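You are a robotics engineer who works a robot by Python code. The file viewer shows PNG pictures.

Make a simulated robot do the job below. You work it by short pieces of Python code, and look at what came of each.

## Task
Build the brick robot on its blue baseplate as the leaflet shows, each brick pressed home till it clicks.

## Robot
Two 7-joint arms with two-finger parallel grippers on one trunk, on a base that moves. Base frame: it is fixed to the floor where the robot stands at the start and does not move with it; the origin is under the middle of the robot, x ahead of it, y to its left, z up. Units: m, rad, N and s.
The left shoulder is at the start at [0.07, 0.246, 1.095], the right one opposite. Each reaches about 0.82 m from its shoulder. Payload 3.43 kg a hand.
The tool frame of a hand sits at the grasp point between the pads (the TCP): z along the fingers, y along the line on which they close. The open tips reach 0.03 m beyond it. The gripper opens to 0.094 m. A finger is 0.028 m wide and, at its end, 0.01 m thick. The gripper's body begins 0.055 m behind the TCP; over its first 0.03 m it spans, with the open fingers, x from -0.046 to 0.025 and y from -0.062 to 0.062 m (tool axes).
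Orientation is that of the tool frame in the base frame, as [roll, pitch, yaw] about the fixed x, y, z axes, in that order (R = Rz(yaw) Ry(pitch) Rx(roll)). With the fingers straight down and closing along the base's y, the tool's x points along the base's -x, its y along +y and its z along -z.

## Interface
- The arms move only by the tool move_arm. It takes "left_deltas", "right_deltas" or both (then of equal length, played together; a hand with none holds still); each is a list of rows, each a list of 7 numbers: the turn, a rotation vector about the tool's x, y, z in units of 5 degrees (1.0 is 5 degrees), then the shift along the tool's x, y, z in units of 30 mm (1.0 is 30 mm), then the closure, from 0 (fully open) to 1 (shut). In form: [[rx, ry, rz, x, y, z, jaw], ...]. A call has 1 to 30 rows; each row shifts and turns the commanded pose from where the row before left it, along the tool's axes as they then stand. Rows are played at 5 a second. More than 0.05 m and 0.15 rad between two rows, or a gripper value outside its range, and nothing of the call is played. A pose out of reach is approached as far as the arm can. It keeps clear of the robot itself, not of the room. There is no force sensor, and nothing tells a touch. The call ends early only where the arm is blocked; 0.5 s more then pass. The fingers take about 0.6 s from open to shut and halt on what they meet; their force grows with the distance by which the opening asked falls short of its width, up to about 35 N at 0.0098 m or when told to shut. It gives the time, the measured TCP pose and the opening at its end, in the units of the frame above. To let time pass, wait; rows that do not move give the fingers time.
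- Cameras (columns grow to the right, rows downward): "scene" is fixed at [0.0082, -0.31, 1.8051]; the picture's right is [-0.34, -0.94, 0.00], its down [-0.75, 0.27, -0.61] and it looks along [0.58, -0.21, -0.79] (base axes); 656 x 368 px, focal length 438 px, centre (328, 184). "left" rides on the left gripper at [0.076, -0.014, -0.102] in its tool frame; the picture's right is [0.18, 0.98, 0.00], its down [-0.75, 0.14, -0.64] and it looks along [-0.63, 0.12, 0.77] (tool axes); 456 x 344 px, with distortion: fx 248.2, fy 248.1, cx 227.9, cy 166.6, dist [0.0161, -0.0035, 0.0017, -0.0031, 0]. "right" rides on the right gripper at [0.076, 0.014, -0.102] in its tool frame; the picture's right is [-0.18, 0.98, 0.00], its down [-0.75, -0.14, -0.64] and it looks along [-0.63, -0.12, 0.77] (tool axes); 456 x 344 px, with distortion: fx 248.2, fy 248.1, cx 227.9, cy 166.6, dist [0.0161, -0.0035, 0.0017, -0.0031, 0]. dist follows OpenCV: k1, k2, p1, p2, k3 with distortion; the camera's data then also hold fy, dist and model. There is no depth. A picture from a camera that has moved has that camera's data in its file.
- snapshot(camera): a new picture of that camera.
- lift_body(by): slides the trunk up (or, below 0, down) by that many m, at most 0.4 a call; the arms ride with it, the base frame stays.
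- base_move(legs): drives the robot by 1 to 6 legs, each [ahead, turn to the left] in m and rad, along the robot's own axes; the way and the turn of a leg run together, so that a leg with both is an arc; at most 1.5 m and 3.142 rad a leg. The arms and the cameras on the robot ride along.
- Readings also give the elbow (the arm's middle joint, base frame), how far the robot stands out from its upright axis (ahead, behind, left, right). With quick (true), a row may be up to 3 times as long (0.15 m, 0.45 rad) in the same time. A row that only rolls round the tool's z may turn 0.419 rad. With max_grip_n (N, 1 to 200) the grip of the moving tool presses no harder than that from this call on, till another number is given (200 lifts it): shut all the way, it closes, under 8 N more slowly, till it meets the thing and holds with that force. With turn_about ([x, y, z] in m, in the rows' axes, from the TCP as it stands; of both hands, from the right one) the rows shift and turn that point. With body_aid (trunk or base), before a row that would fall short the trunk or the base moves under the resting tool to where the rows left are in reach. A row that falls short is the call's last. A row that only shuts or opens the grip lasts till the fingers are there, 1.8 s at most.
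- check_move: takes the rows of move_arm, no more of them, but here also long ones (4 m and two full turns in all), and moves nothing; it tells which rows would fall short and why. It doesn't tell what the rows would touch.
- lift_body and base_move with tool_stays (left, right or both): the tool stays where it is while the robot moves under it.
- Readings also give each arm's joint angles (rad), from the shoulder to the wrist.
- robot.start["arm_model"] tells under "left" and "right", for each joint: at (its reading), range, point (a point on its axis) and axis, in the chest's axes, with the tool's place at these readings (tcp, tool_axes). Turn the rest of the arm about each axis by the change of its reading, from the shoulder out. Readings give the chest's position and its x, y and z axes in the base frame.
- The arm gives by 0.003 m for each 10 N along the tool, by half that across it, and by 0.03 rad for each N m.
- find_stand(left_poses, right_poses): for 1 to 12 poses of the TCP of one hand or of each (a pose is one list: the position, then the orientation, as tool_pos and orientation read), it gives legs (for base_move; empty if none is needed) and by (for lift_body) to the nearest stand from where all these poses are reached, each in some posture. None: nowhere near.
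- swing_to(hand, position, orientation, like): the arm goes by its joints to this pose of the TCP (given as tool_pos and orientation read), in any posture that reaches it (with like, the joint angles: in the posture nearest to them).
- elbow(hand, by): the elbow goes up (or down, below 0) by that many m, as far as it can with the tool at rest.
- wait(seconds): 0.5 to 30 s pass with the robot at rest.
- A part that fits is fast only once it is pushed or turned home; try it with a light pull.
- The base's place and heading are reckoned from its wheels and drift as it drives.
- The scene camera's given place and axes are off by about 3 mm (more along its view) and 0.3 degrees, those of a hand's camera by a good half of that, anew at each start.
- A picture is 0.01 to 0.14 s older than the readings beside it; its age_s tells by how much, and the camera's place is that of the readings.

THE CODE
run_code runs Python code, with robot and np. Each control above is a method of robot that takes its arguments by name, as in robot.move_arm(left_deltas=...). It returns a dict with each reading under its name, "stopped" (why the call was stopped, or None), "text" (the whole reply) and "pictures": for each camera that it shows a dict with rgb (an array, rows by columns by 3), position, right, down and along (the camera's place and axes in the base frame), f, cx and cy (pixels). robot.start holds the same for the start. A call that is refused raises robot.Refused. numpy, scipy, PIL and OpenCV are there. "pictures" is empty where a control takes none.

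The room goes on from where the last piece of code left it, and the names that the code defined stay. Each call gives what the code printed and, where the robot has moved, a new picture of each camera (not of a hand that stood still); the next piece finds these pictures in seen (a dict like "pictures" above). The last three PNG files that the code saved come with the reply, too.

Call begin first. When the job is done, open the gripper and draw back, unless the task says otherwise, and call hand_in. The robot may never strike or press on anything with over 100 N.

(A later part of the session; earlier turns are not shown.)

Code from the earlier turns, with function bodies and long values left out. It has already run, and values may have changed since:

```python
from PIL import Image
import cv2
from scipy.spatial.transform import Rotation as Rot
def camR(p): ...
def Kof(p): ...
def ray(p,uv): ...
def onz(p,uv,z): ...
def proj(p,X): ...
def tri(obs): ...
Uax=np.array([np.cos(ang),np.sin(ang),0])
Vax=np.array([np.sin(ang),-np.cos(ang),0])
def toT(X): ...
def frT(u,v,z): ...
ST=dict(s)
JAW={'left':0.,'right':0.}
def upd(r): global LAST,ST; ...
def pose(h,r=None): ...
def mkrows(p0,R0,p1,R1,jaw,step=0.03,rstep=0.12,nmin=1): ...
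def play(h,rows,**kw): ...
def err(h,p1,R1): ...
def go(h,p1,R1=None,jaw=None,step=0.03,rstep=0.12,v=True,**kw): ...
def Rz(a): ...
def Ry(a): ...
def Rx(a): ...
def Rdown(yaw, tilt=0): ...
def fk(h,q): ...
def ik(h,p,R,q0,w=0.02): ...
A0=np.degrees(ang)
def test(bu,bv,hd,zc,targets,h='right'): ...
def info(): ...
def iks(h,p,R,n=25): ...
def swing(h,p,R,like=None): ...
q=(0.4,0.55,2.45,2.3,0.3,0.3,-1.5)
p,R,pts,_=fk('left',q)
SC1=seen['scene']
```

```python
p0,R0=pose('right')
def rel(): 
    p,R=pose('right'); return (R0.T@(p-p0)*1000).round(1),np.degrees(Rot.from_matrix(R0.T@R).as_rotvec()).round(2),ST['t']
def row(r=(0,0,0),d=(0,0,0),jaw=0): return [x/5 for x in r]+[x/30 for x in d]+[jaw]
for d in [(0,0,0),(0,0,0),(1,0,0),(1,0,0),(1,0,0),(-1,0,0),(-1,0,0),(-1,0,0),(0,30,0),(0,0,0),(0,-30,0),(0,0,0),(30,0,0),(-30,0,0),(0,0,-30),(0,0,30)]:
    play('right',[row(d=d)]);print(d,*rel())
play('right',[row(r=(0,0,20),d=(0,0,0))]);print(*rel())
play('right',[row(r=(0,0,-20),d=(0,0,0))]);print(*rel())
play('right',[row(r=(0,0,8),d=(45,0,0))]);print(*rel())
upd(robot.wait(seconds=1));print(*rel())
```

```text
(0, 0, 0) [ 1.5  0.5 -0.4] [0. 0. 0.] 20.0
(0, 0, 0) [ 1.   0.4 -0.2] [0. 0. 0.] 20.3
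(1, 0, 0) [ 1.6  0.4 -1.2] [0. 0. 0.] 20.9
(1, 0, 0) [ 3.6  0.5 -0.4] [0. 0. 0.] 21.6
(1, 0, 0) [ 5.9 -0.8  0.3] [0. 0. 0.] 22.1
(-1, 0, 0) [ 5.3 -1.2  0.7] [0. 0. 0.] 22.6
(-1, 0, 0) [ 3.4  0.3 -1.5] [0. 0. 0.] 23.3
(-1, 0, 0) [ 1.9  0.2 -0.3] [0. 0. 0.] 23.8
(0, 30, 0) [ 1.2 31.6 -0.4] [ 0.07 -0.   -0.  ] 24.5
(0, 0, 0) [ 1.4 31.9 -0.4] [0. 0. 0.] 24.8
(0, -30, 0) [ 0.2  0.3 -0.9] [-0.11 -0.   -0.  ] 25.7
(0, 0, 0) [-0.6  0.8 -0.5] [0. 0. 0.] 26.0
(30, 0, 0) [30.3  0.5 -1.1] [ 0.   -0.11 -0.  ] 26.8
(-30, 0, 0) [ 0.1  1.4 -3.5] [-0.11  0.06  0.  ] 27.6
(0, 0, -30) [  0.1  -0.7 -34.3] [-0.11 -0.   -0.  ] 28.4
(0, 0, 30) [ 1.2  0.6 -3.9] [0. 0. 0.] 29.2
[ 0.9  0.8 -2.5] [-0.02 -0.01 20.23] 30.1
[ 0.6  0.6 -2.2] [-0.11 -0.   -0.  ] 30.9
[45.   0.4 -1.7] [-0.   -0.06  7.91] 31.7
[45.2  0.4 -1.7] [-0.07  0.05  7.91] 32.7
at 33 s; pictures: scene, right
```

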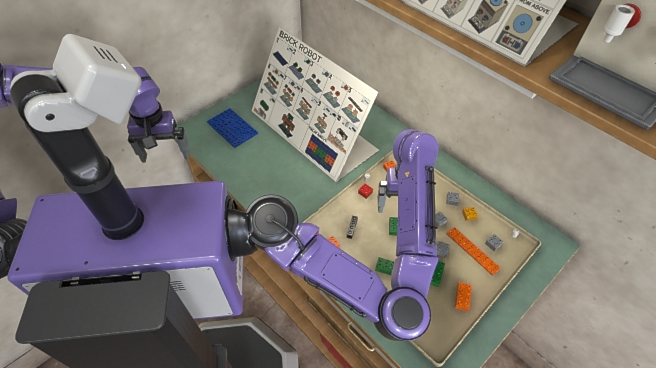

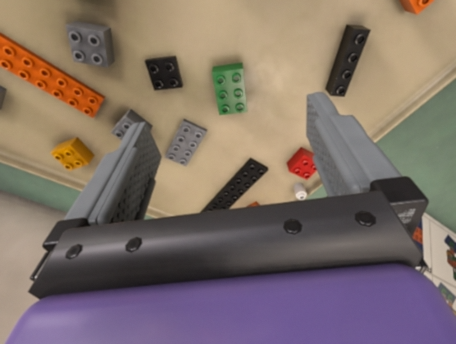

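```python
def snap(h='right'):
    r=upd(robot.snapshot(camera=h)); p=dict(r['pictures'][h])
    if h!='scene': p['tcp']=pose(h); p['grip']=ST[h+'_grip_width']
    return p
def topview(p,c,z,size=(0.3,0.3),res=0.001,ax=None):
    ax=ax if ax is not None else (Uax,-Vax)
    w,hh=int(size[0]/res),int(size[1]/res)
    a,b=np.meshgrid((np.arange(w)-w/2+.5)*res,(np.arange(hh)-hh/2+.5)*res)
    X=np.array([c[0],c[1],z])+a[...,None]*ax[0]+b[...,None]*ax[1]
    uv=projf(p,X.reshape(-1,3)).reshape(hh,w,2).astype(np.float32)
    return cv2.remap(p['rgb'],uv[...,0],uv[...,1],cv2.INTER_CUBIC)
def projc(c,p):
    x=c[...,0]/c[...,2];y=c[...,1]/c[...,2]
    k1,k2,p1,p2,k3=p.get('dist',np.zeros(5));r2=x*x+y*y;f=1+k1*r2+k2*r2*r2
    xd=x*f+2*p1*x*y+p2*(r2+2*x*x);yd=y*f+p1*(r2+2*y*y)+2*p2*x*y
    return np.stack([p['f']*xd+p['cx'],p.get('fy',p['f'])*yd+p['cy']],-1)
def projf(p,X): return projc((np.asarray(X,float)-np.array(p['position']))@camR(p),p)
ref=snap();p0,R0=pose('right');print(LAST['text'][:100],ref['position'],p0)
c0=onz(ref,(220,70),0.74);ax=(R0[:,0]*[1,1,0],R0[:,1]*[1,1,0])
def gv(p):
    q=dict(ref);q['rgb']=p['rgb'];return cv2.cvtColor(topview(q,c0,0.745,(0.12,0.16),0.001,ax),cv2.COLOR_RGB2GRAY).astype(np.float32)
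g0=gv(ref);cum=np.zeros(3)
for d in [(0,0,0),(0,0,0),(1,0,0),(1,0,0),(1,0,0),(-1,0,0),(-1,0,0),(-1,0,0),(0,0.5,0),(0,0.5,0),(0,0.5,0),(0,-0.5,0),(0,-0.5,0),(0,-0.5,0),(0,0,0),(0,0,0)]:
    play('right',[row(d=d)]);cum+=d;a=rel()[0];p=snap();b=rel()[0]
    W=np.eye(2,3,dtype=np.float32);cc,W=cv2.findTransformECC(g0,gv(p),W,cv2.MOTION_TRANSLATION,(3,100,1e-6),None,3)
    print(cum,'read',a,b,'cam',(R0.T@(p['position']-ref['position'])*1000).round(1),'seen',-W[:,2].round(2),ST['t'],p['age_s'])
```

```text
taken [ 0.4563 -0.6553  1.0323] [ 0.5229 -0.697   0.9294]
[0. 0. 0.] read [ 0.1 -0.  -0.1] [ 0.1 -0.  -0.1] cam [ 0.1 -0.   0. ] seen [-0.01  0.  ] 33.0 0.039
[0. 0. 0.] read [0. 0. 0.] [0. 0. 0.] cam [0. 0. 0.] seen [-0.05  0.03] 33.3 0.039
[1. 0. 0.] read [ 0.4  0.  -0.5] [ 0.4  0.  -0.5] cam [ 0.7 -0.4  0.8] seen [ 0.55 -0.19] 33.8 0.023
[2. 0. 0.] read [2.1 0.4 0. ] [2.1 0.4 0. ] cam [ 1.  -0.5  0.6] seen [ 1.3  -0.45] 34.2 0.023
[3. 0. 0.] read [2.2 0.6 0.2] [2.2 0.6 0.2] cam [ 2.5 -0.1  0.7] seen [2.17 0.36] 34.6 0.04
[2. 0. 0.] read [1.9 1.3 0.8] [1.9 1.3 0.8] cam [1.  1.2 0.9] seen [1.36 0.39] 35.3 0.04
[1. 0. 0.] read [2.2 1.2 0.9] [2.2 1.2 0.9] cam [1.3 1.2 1. ] seen [1.57 0.25] 35.6 0.04
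[0. 0. 0.] read [0.2 0.5 1. ] [0.2 0.5 1. ] cam [-1.2 -0.7  1.9] seen [0.07 0.26] 36.2 0.04
[0.  0.5 0. ] read [0.2 0.5 0.9] [0.2 0.5 0.9] cam [-1.1 -0.6  1.8] seen [0.04 0.23] 36.5 0.04
[0. 1. 0.] read [0.2 0.2 1.9] [0.2 0.2 1.9] cam [-0.   1.3  1.2] seen [0.48 1.16] 37.1 0.024
[0.  1.5 0. ] read [0.3 0.2 1.8] [0.3 0.2 1.8] cam [0.  1.2 1.2] seen [0.6  1.05] 37.3 0.041
[0. 1. 0.] read [ 0.9 -1.7  2.2] [ 0.9 -1.7  2.2] cam [ 0.1 -0.4  1.7] seen [0.71 0.02] 38.0 0.024
[0.  0.5 0. ] read [ 1.  -1.9  2.3] [ 1.  -1.9  2.3] cam [-0.  -0.5  1.7] seen [ 0.72 -0.16] 38.2 0.041
[0. 0. 0.] read [-0.4 -0.9  2.7] [-0.4 -0.9  2.7] cam [-0.3  0.9  1.8] seen [ 0.13 -0.08] 38.8 0.025
[0. 0. 0.] read [-0.5 -1.   2.8] [-0.5 -1.   2.8] cam [-0.4  0.8  1.8] seen [ 0.04 -0.15] 39.0 0.042
[0. 0. 0.] read [-0.5 -1.   2.7] [-0.5 -1.   2.7] cam [-0.4  0.9  1.8] seen [-0.02 -0.16] 39.3 0.042
at 39 s; pictures: scene
```

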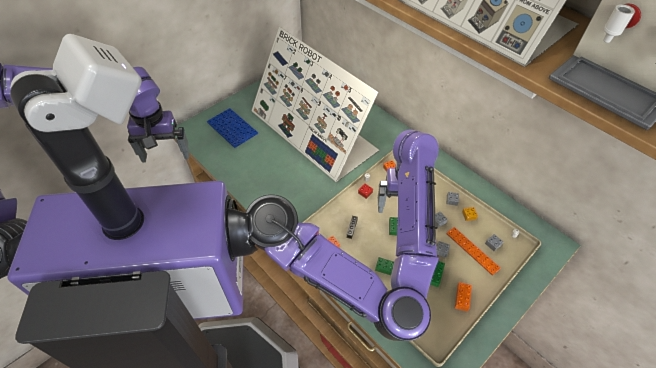

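```python
CMD={h:list(pose(h)) for h in('left','right')};NAV={'left':1,'right':1}
def resync(h): CMD[h]=list(pose(h));NAV[h]=1
def apply_rows(p,R,rows):
    for r in rows:
        p=p+R@(np.array(r[3:6])*0.03);R=R@Rot.from_rotvec(np.array(r[:3])*np.radians(5)).as_matrix()
    return p,R
def play(h,rows,learn=True,**kw):
    for i in range(0,len(rows),30):
        r=upd(robot.move_arm(**{h+'_deltas':rows[i:i+30]},**kw))
        CMD[h]=list(apply_rows(*CMD[h],rows[i:i+30]));JAW[h]=rows[i:i+30][-1][6]
        short='out of reach' in r['text'] or 'short' in r['text']
        if r.get('stopped') or short:
            print('!!',[l for l in r['text'].split('\n') if 'reach' in l or 'short' in l or 'block' in l or 'stop' in l]);resync(h);r['bad']=True;return r
    if learn:
        p,R=pose(h);NAV[h]=min(NAV[h]+1,12);k=1/NAV[h]
        CMD[h][0]=CMD[h][0]+k*(p-CMD[h][0])
        CMD[h][1]=Rot.from_rotvec(k*Rot.from_matrix(R@CMD[h][1].T).as_rotvec()).as_matrix()@CMD[h][1]
    return r
def go(h,p1,R1=None,jaw=None,step=0.03,rstep=0.12,v=True,learn=True,**kw):
    p0,R0=CMD[h]; R1=R0 if R1 is None else R1; p1=np.array(p1,float)
    r=play(h,mkrows(p0,R0,p1,R1,JAW[h] if jaw is None else jaw,step,rstep),learn=learn,**kw)
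    if v: 
        e=err(h,p1,R1);print(h,'T',toT(p1).round(3),'err',e[0].round(1),e[1].round(2),'elbow',toT(ST[h+'_elbow']).round(2),'q',np.round(ST[h+'_joint angles'],2))
    return r
def chk(h,wps):
    p0,R0=CMD[h];rows=[]
    for p1,R1 in wps:
        rows+=mkrows(p0,R0,np.array(p1),R1,JAW[h],0.1,0.3);p0,R0=np.array(p1),R1
    r=robot.check_move(**{h+'_deltas':rows[:30]});print(len(rows),r['text']);return r
CAMOFF=np.array([0.076,0.014,-0.102])
def RT(yaw,tilt=0): return Rdown(A0+yaw,tilt)
def camat(u,v,z,yaw,tilt):
    R=RT(yaw,tilt);return frT(u,v,z)-R@CAMOFF,R
w=camat(-0.45,0.06,1.02,-70,30);print(toT(w[0]))
chk('right',[(frT(-0.7,0.15,0.96),RT(-45)),w])
```

```text
[-0.4232  0.1746  0.9697]
5 right hand would fall short: row 4, 5 (row 4: joint 1, 7 at its end (1 is at the shoulder); short by 0.082 m and 0.192 rad; another posture of the arm reaches the last pose; with body_aid the robot looks for a place from which the rows are in reach)
at 39 s; pictures: scene
```

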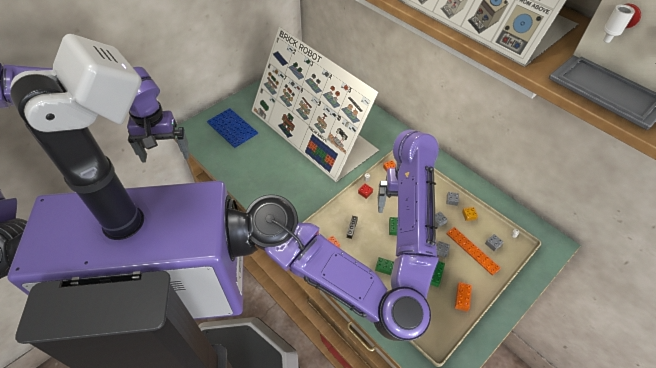

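```python
def base(legs,**kw):
    r=upd(robot.base_move(legs=[[float(a),float(b)] for a,b in legs],**kw));resync('left');resync('right');info();return r
base([[0,np.radians(-46)]])
CAMOFFS={'right':np.array([0.076,0.014,-0.102]),'left':np.array([0.076,-0.014,-0.102])}
def camat(h,u,v,z,yaw,tilt):
    R=RT(yaw,tilt);return frT(u,v,z)-R@CAMOFFS[h],R
w=camat('left',-0.36,0.04,1.04,-90,30);print(toT(w[0]))
chk('left',[w]);
```

```text
t 41.9
right_tool_pos [0.0859, -0.5727, 0.9288]
right_orientation [3.138, -0.002, 1.972]
right_grip_width 0.0941
right_joint angles [1.974, 2.374, 1.463, 2.204, 0.525, 2.405, 2.19]
robot x, y, heading [0.4536, -0.113, -1.037]
stands out [0.438, 0.272, 0.403, 0.616]
chest position [0.4552, -0.1112, 1.0974]
T: tcp [-1.1773 -0.0829  0.9288] elbow [-1.1236 -0.4011  1.0193] base [-0.6507 -0.3461  0.    ] hd -84.19713507068543
[-0.346   0.1568  0.9897]
3 every row is in reach
at 42 s; pictures: scene, right, left
```

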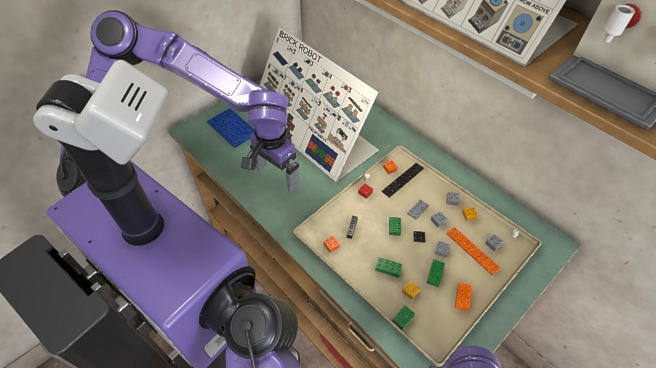

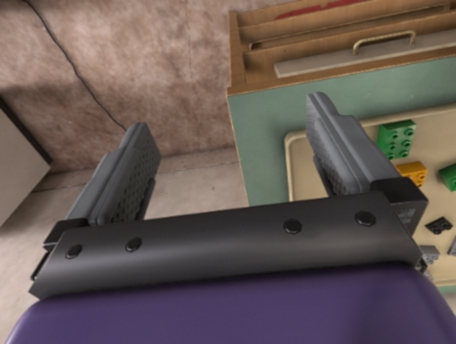

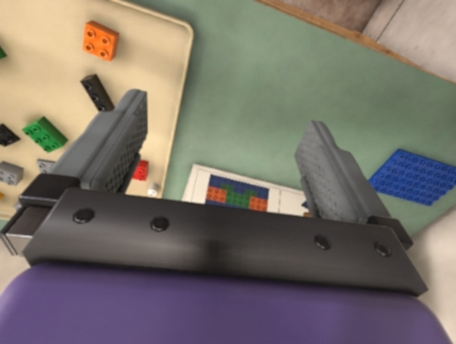

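```python
SC2=seen['scene']
go('left',*w)
L0=snap('left')
go('left',*camat('left',-0.30,0.06,1.02,-90,45))
L1=snap('left')
def big(p,n,k=3,rot=True):
    im=Image.fromarray(p['rgb']).resize((456*k,344*k),Image.BICUBIC)
    (im.rotate(180) if rot else im).save(n)
big(L0,'a.png',rot=False);big(L1,'b.png',rot=False)
```

```text
left T [-0.346  0.157  0.99 ] err [0.5 0.8 2.9] [ 0.04 -0.01  0.23] elbow [-0.15 -0.21  1.21] q [ 2.44  1.03  0.77  2.07  1.2   1.18 -2.58]
left T [-0.286  0.186  1.002] err [ 1.   0.7 -2.4] [-0.02  0.1  -0.01] elbow [-0.12 -0.24  1.17] q [ 2.45  1.22  0.7   2.06  0.98  0.96 -2.54]
at 46 s; pictures: scene, left, a.png, b.png
```

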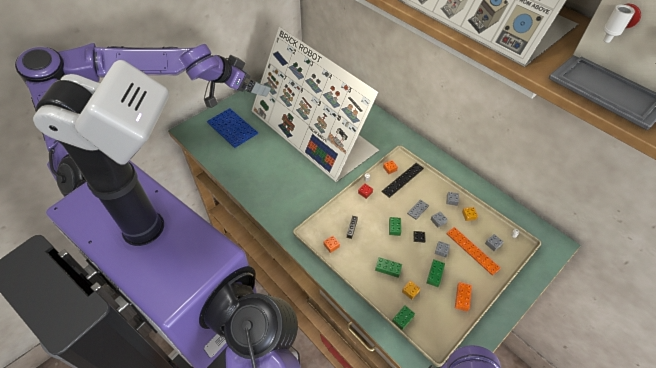

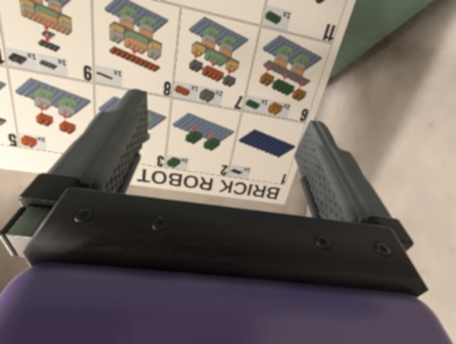

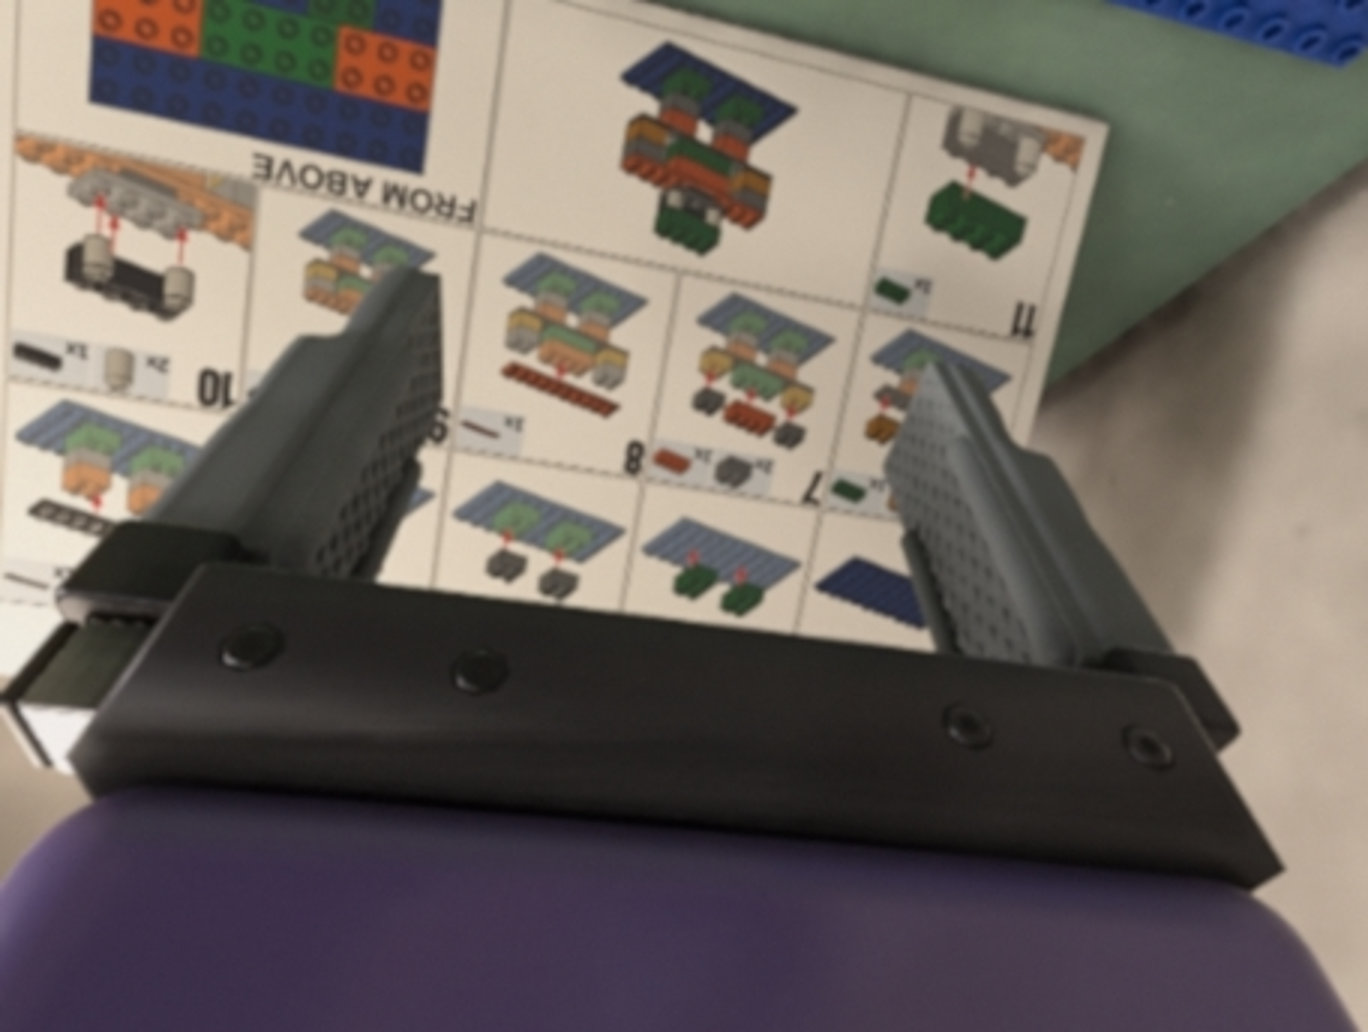

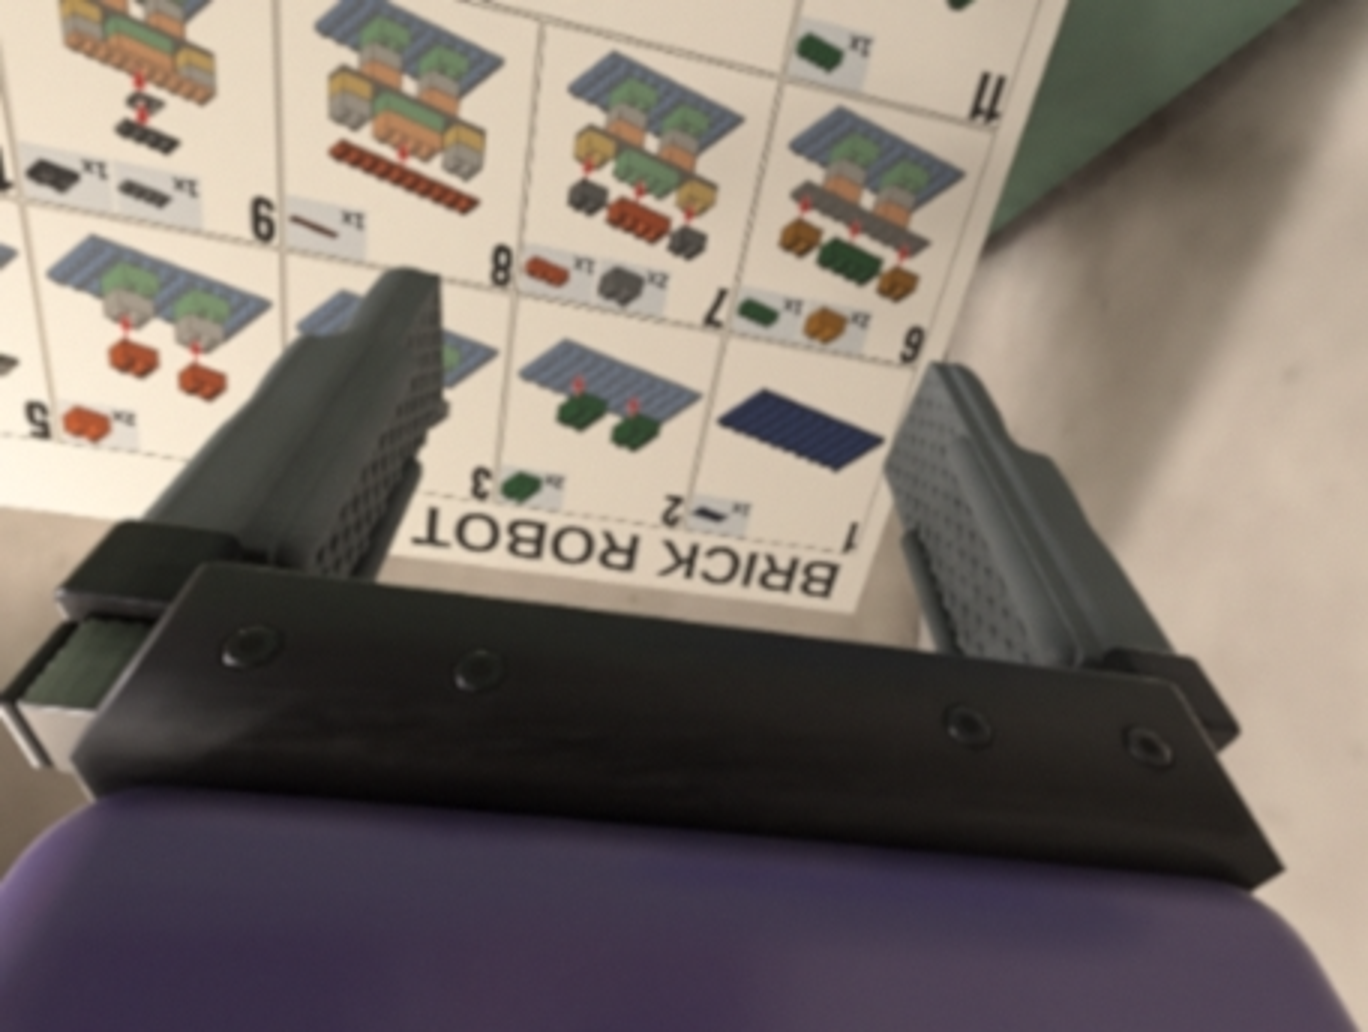

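```python
f3=lambda u,v:((u+.5)/3-.5,(v+.5)/3-.5)
for a,b in [((1022,320),(986,98)),((634,458),(501,266)),((813,487),(715,308)),((680,272),(543,22)),((866,305),(782,78))]:
    X,e=tri([(L0,f3(*a)),(L1,f3(*b))]);print(toT(X),np.round(e,1))
X,e=tri([(L0,f3(1108,125)),(SC1,(251.5,110.5))]);print('BL',toT(X),e)
X,e=tri([(L1,f3(856,612)),(SC1,(279,27))]);print('TL',toT(X),e)
print(toT(onz(L0,f3(1108,125),0.73)),toT(onz(L0,f3(640,0),0.73)))
```

```text
[-0.1859  0.2911  0.8403] [0.4 0.5]
[-0.3454  0.3256  0.9182] [0.1 0.1]
[-0.2665  0.3273  0.9186] [0.3 0.4]
[-0.3382  0.2889  0.8499] [0.4 0.6]
[-0.2593  0.2873  0.8512] [0.9 1.3]
BL [-0.1988  0.2153  0.8133] [np.float64(2.000945409479745), np.float64(0.6065605671773937)]
TL [-0.1724  0.3868  1.0289] [np.float64(3.8961236367401706), np.float64(1.7450649163757284)]
[-0.1426  0.277   0.73  ] [-0.3702  0.2684  0.73  ]
at 46 s; pictures: none, as the robot has not moved
```

```python
go('left',*camat('left',-0.22,0.0,1.03,-90,20));L2=snap('left')
go('left',*camat('left',-0.46,0.02,1.03,-90,22));L3=snap('left')
sift=cv2.SIFT_create(contrastThreshold=0.02)
def feats(p,mask=None):
    g=cv2.resize(cv2.cvtColor(p['rgb'],cv2.COLOR_RGB2GRAY),None,fx=2,fy=2,interpolation=cv2.INTER_CUBIC)
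    m=np.zeros(g.shape,np.uint8);m[:380]=255
    k,d=sift.detectAndCompute(g,m);return (np.array([x.pt for x in k])+.5)/2-.5,d
def match(pa,pb,maxe=1.5):
    ka,da=feats(pa);kb,db=feats(pb);out=[]
    for m,n in cv2.BFMatcher().knnMatch(da,db,k=2):
        if m.distance<0.75*n.distance and np.linalg.norm(ka[m.queryIdx]-kb[m.trainIdx])>4:
            X,e=tri([(pa,ka[m.queryIdx]),(pb,kb[m.trainIdx])])
            if max(e)<maxe: out.append(toT(X))
    return np.array(out)
XX=np.vstack([x for x in [match(L2,L3),match(L0,L2),match(L0,L3),match(L1,L3),match(L1,L2)] if len(x)])
print(len(XX));m=(XX[:,2]>0.78)&(XX[:,2]<1.1)&(XX[:,1]>0.2)&(XX[:,1]<0.45)
for it in range(4):
    A=np.c_[np.ones(m.sum()),XX[m,0]+0.35,XX[m,2]-0.85];c=np.linalg.lstsq(A,XX[m,1],rcond=None)[0]
    res=XX[:,1]-np.c_[np.ones(len(XX)),XX[:,0]+0.35,XX[:,2]-0.85]@c;m&=abs(res)<max(0.004,2*res[m].std())
print(c,m.sum(),res[m].std());LP=c
print(XX[~m].round(3)[:30])
big(L2,'a.png',2,False);big(L3,'b.png',2,False)
```

```text
left T [-0.206  0.106  0.96 ] err [-1.2 -3.   0.5] [ 0.01 -0.15  0.2 ] elbow [-0.4  -0.14  1.34] q [ 2.66 -0.13 -0.53  1.97  1.1  -0.76 -0.98]
left T [-0.446  0.129  0.964] err [-2.9  0.5  1.8] [ 0.09  0.08 -0.09] elbow [-0.47 -0.2   1.36] q [ 2.9  -0.28  0.15  2.09  0.58 -0.48 -0.12]
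440
[0.2929 0.0353 0.5765] 354 0.0020318902211091225
[[-0.435  0.243  0.774]
 [-0.414  0.247  0.776]
 [-0.414  0.247  0.776]
 [-0.414  0.247  0.776]
 [-0.397  0.273  0.743]
 [-0.396  0.279  0.736]
 [-0.366  0.249  0.773]
 [-0.366  0.249  0.773]
 [-0.361  0.248  0.771]
 [-0.35   0.247  0.772]
 [-0.338  0.254  0.809]
 [-0.348  0.253  0.767]
 [-0.348  0.253  0.767]
 [-0.239  0.228  0.846]
 [-0.246  0.253  0.773]
 [-0.235  0.255  0.776]
 [-0.228  0.257  0.778]
 [-0.213  0.256  0.775]
 [-0.201  0.259  0.78 ]
 [-0.2    0.255  0.773]
 [-0.192  0.257  0.775]
 [-0.48   0.285  0.783]
 [-0.463  0.266  0.819]
 [-0.462  0.256  0.799]
 [-0.455  0.277  0.84 ]
 [-0.451  0.256  0.8  ]
 [-0.44   0.282  0.844]
 [-0.443  0.255  0.799]
 [-0.425  0.282  0.846]
 [-0.425  0.285  0.848]]
at 52 s; pictures: scene, left, a.png, b.png
```

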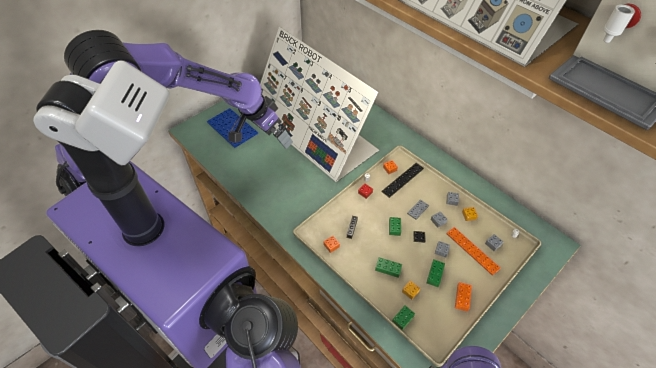

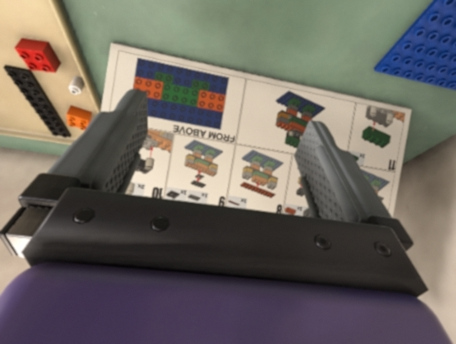

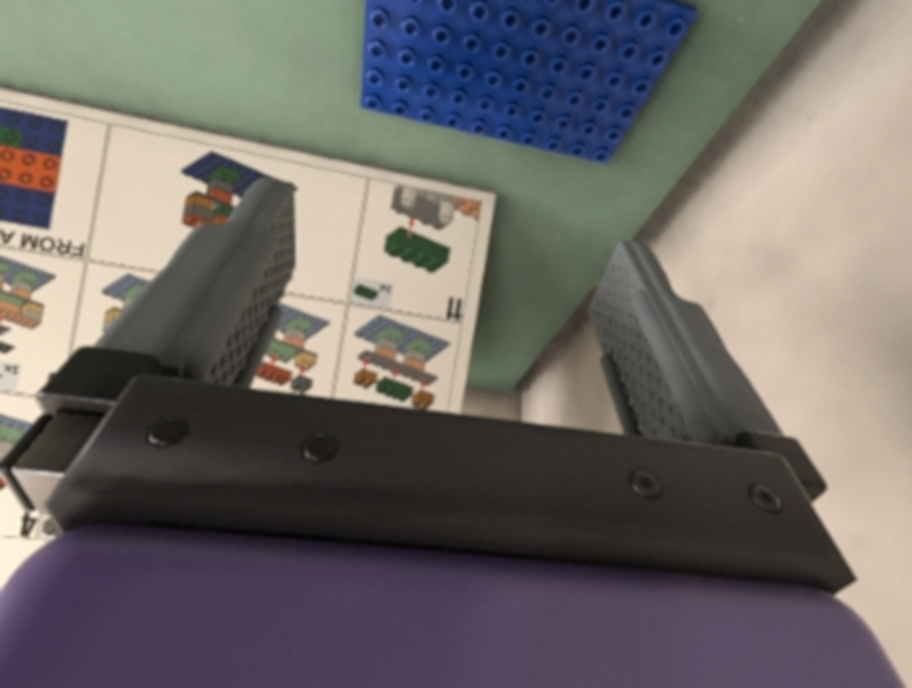

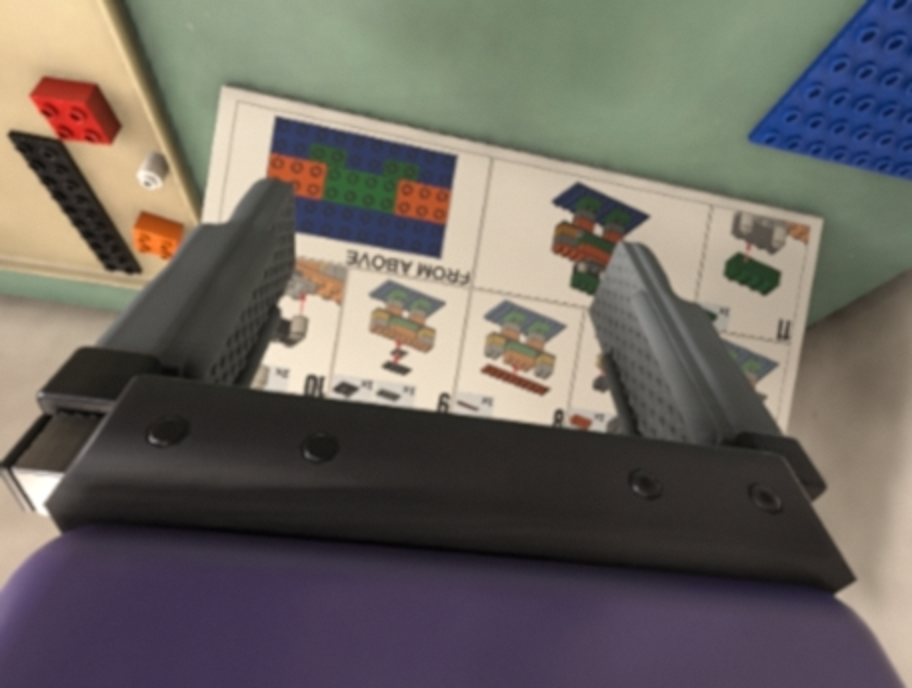

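```python
nT=np.array([LP[1],-1,LP[2]]);nT/=np.linalg.norm(nT)
def lp(u,z): return np.array([u,LP[0]+LP[1]*(u+0.35)+LP[2]*(z-0.85),z])
def vecT(v): return v[0]*Uax+v[1]*Vax+np.array([0,0,v[2]])
def lview(u,z,d=0.175,tilt=42,up=0):
    c=lp(u,z)+d*nT+np.array([0,0,up]);p,R=camat('left',*c,-90,tilt)
    tips=np.array([toT(p+R@np.array([x,y,zz])) for x,y,zz in [(.014,.057,.03),(-.014,.057,.03),(.014,-.057,.03),(-.014,-.057,.03),(-.046,.062,-.055),(-.046,-.062,-.055),(0.1,0,-0.09)]])
    return p,R,((tips-lp(u,z))@nT).min(),tips[:,2].min()
ex=vecT(np.array([-1,-LP[1],0]));ex/=np.linalg.norm(ex);ey=np.cross(ex,vecT(nT));ey*=-np.sign(ey[2])
def rect(p,u,z,size=(0.11,0.11),res=0.00016):
    c=frT(*lp(u,z));return topview(p,c,c[2],size,res,(ex,ey))
PAN={}
cols=[-0.535,-0.455,-0.38,-0.30,-0.225]
for j,u in enumerate(cols):
    p,R,cl,zm=lview(u,0.955);print(round(cl,3),round(zm,3))
    if cl>0.015:
        r=go('left',p,R)
        if r.get('bad'): break
        PAN[5-j]=(snap('left'),u,0.955)
Image.fromarray(np.hstack([rect(*PAN[k]) for k in (1,2)])).save('a.png')
Image.fromarray(np.hstack([rect(*PAN[k]) for k in (3,4)])).save('b.png')
Image.fromarray(np.hstack([rect(*PAN[k]) for k in (5,)])).save('c.png')
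```

```text
0.02 0.986
left T [-0.516  0.32   1.017] err [2.  4.4 1.4] [-0.1   0.08 -0.12] elbow [-0.42 -0.1   1.3 ] q [ 2.47 -0.11  0.36  1.43 -0.62 -0.46  0.91]
0.02 0.986
left T [-0.436  0.323  1.017] err [1.9 1.1 2.7] [-0.1   0.08 -0.12] elbow [-0.36 -0.1   1.3 ] q [ 2.45  0.08  0.33  1.47 -0.69 -0.44  0.77]
0.02 0.986
left T [-0.361  0.326  1.017] err [-1.  -1.   3.2] [-0.1   0.08 -0.12] elbow [-0.31 -0.1   1.29] q [ 2.43  0.26  0.33  1.44 -0.7  -0.46  0.6 ]
0.02 0.986
left T [-0.281  0.328  1.017] err [-0.2 -1.7  4.1] [-0.05  0.24 -0.23] elbow [-0.25 -0.11  1.27] q [ 2.37  0.47  0.37  1.36 -0.71 -0.53  0.42]
0.02 0.986
left T [-0.206  0.331  1.017] err [-2.9  1.4  0.9] [-0.04  0.1  -0.  ] elbow [-0.22 -0.12  1.24] q [ 2.31  0.63  0.44  1.23 -0.65 -0.62  0.21]
at 61 s; pictures: scene, left, a.png, b.png, c.png
```

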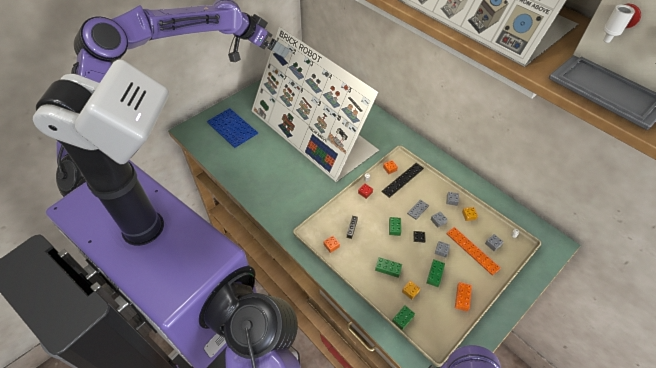

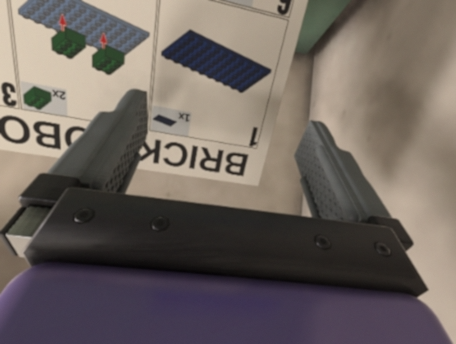

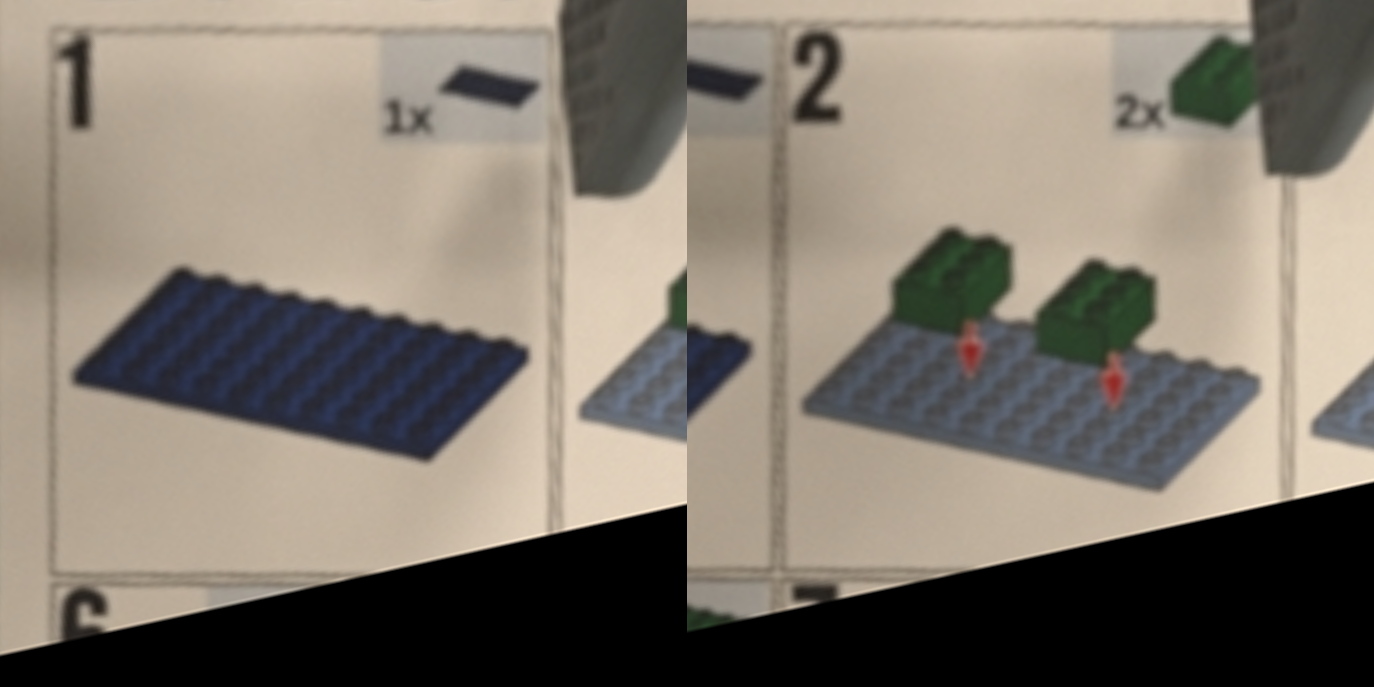

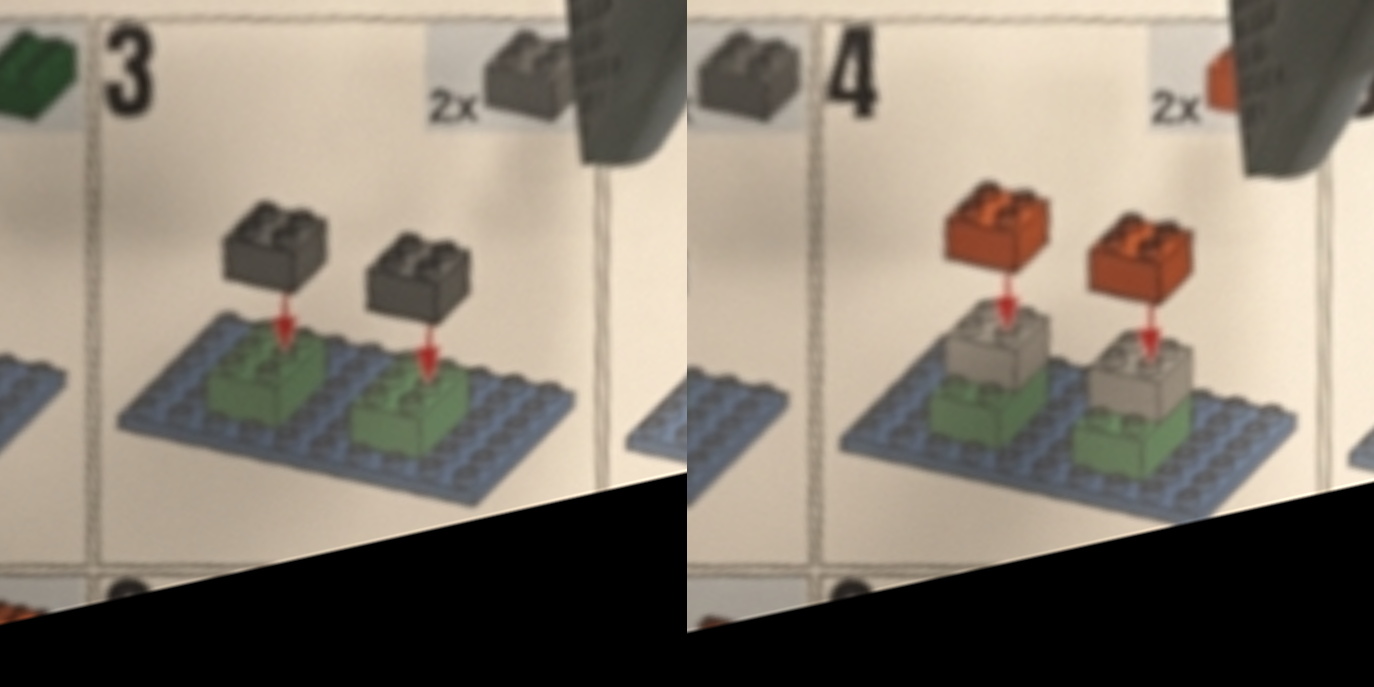

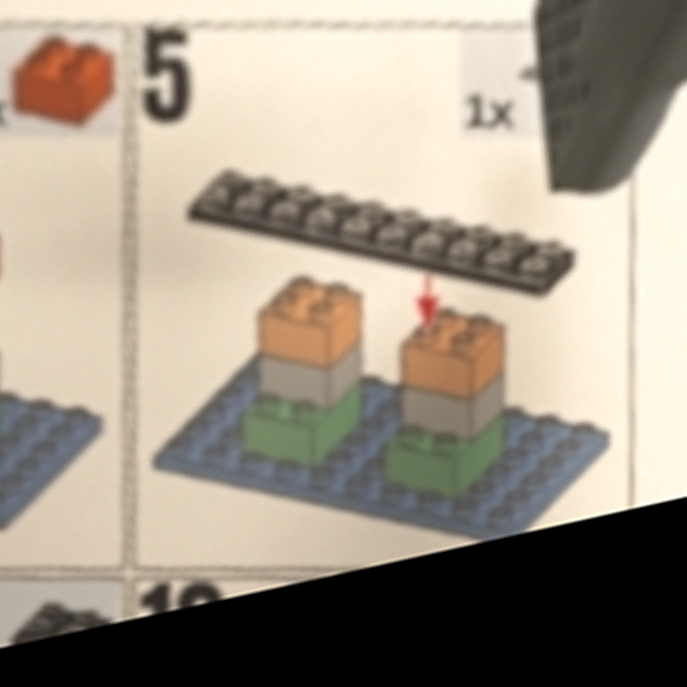

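```python
for j,u in enumerate(cols[::-1]):
    p,R,cl,zm=lview(u-0.006,0.878);print(round(cl,3),round(zm,3))
    if cl>0.015:
        r=go('left',p,R)
        if r.get('bad'): break
        PAN[6+j]=(snap('left'),u,0.882)
Image.fromarray(np.hstack([rect(*PAN[k],(0.095,0.1),0.00013) for k in (6,7)])).save('a.png')
Image.fromarray(np.hstack([rect(*PAN[k],(0.095,0.1),0.00013) for k in (8,9)])).save('b.png')
Image.fromarray(np.hstack([rect(*PAN[k],(0.095,0.1),0.00013) for k in (10,)])).save('c.png')
```

```text
0.02 0.909
left T [-0.212  0.286  0.94 ] err [ 0.9 -1.2  1.1] [-0.04  0.1  -0.  ] elbow [-0.21 -0.13  1.24] q [ 2.35  0.64  0.25  1.49 -0.84 -0.32  0.28]
0.02 0.909
left T [-0.287  0.284  0.94 ] err [0.7 1.1 0.6] [-0.03  0.06  0.04] elbow [-0.28 -0.12  1.28] q [ 2.42  0.36  0.13  1.62 -0.82 -0.15  0.47]
0.02 0.909
left T [-0.367  0.281  0.94 ] err [0.5 1.6 0.5] [-0.03  0.2  -0.02] elbow [-0.36 -0.1   1.3 ] q [ 2.46  0.06  0.09  1.7  -0.71 -0.04  0.61]
0.02 0.909
left T [-0.442  0.278  0.94 ] err [-1.7  1.2  0.1] [-0.02 -0.08  0.1 ] elbow [-0.43 -0.1   1.3 ] q [ 2.48 -0.18  0.12  1.71 -0.58 -0.04  0.72]
0.02 0.909
left T [-0.522  0.276  0.94 ] err [ 0.1 -1.4 -0.6] [-0.02 -0.08  0.1 ] elbow [-0.43 -0.09  1.3 ] q [ 2.43 -0.15  0.36  1.64 -1.3  -0.32  1.57]
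at 67 s; pictures: scene, left, a.png, b.png, c.png
```

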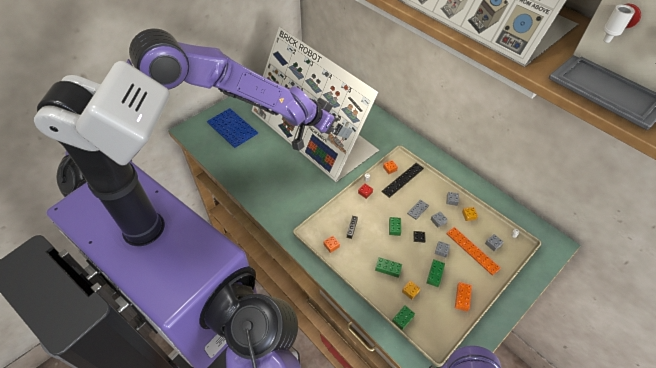

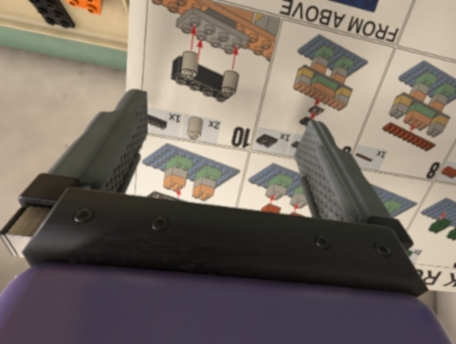

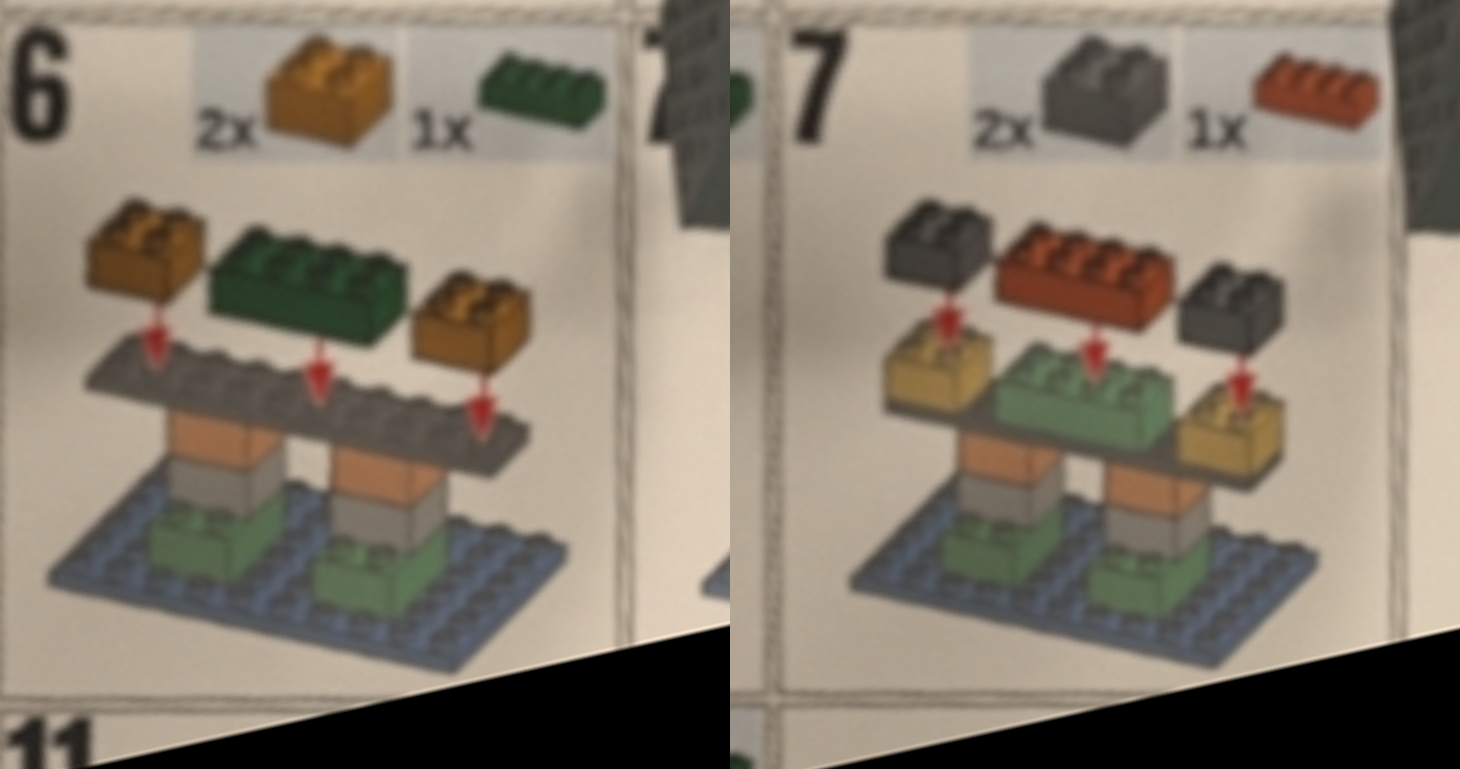

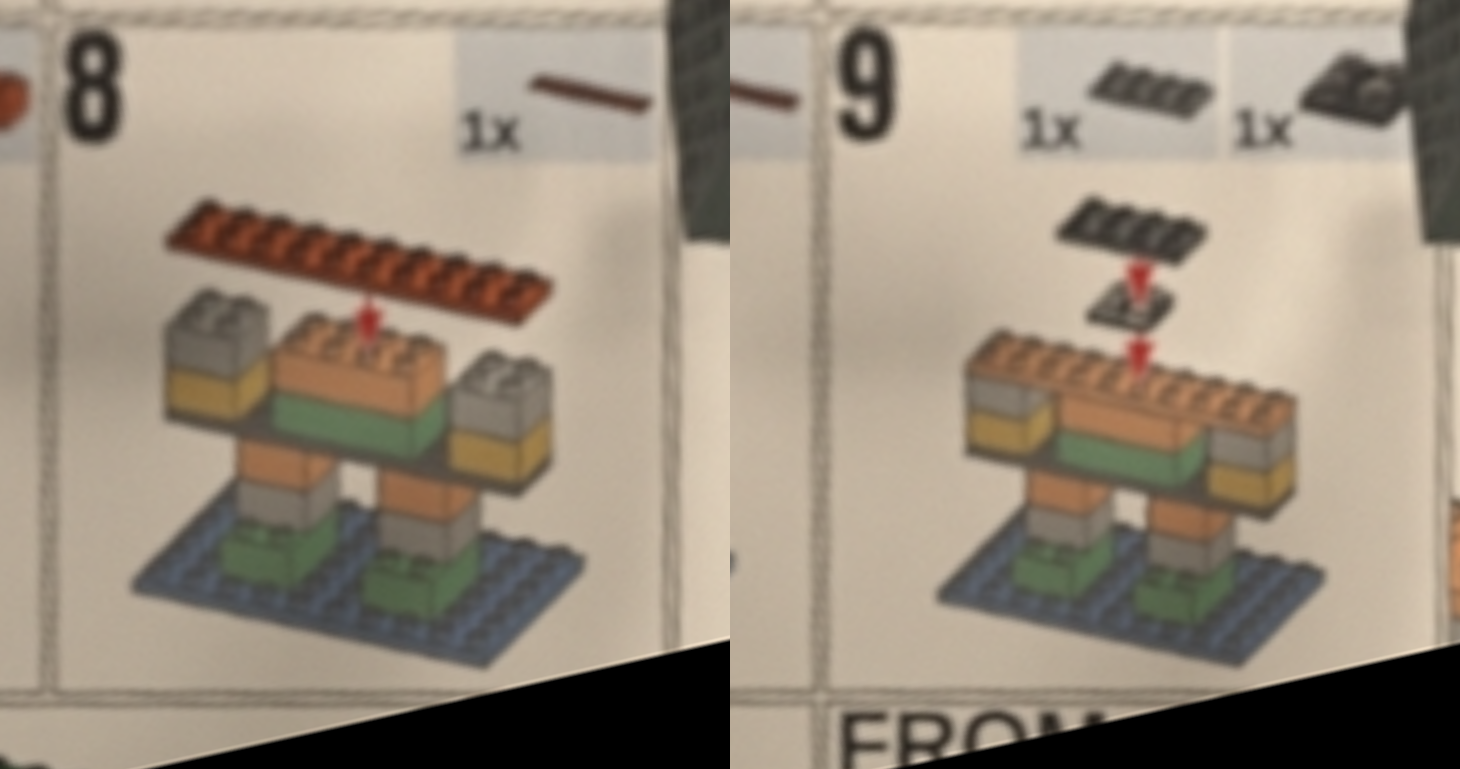

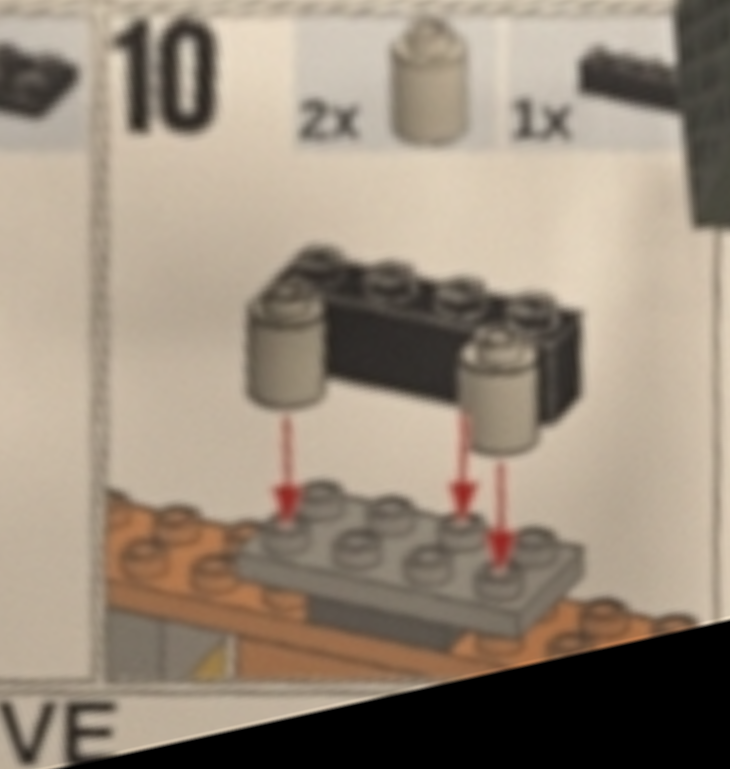

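```python
for k,u in [(13,-0.50),(12,-0.345),(11,-0.228)]:
    p,R,cl,zm=lview(u,0.802,0.18,40);print(round(cl,3),round(zm,3),toT(p+R@CAMOFFS['left']))
    if cl>0.015:
        r=go('left',p,R)
        if r.get('bad'): break
        PAN[k]=(snap('left'),u,0.805)
Image.fromarray(rect(*PAN[11],(0.095,0.1),0.00013)).save('a.png')
Image.fromarray(rect(*PAN[12],(0.15,0.1),0.00013)).save('b.png')
Image.fromarray(rect(*PAN[13],(0.17,0.1),0.00013)).save('c.png')
```

```text
0.024 0.831 [-0.4945  0.1041  0.8919]
left T [-0.48   0.228  0.863] err [ 2.6 -2.5 -1. ] [-0.19 -0.12  0.06] elbow [-0.38 -0.07  1.27] q [ 2.31  0.03  0.38  1.83 -2.05 -0.44  2.21]
0.024 0.831 [-0.3395  0.1096  0.8919]
left T [-0.325  0.233  0.863] err [-3.8 -1.6 -2.5] [ 0.02 -0.16  0.06] elbow [-0.27 -0.1   1.26] q [ 2.33  0.39  0.2   1.83 -2.33 -0.27  2.02]
0.024 0.831 [-0.2225  0.1137  0.8919]
left T [-0.208  0.237  0.863] err [-2.1  1.4 -1.8] [ 0.02 -0.16  0.06] elbow [-0.23 -0.12  1.25] q [ 2.34  0.55  0.02  1.66 -2.41  0.    1.78]
at 72 s; pictures: scene, left, a.png, b.png, c.png
```

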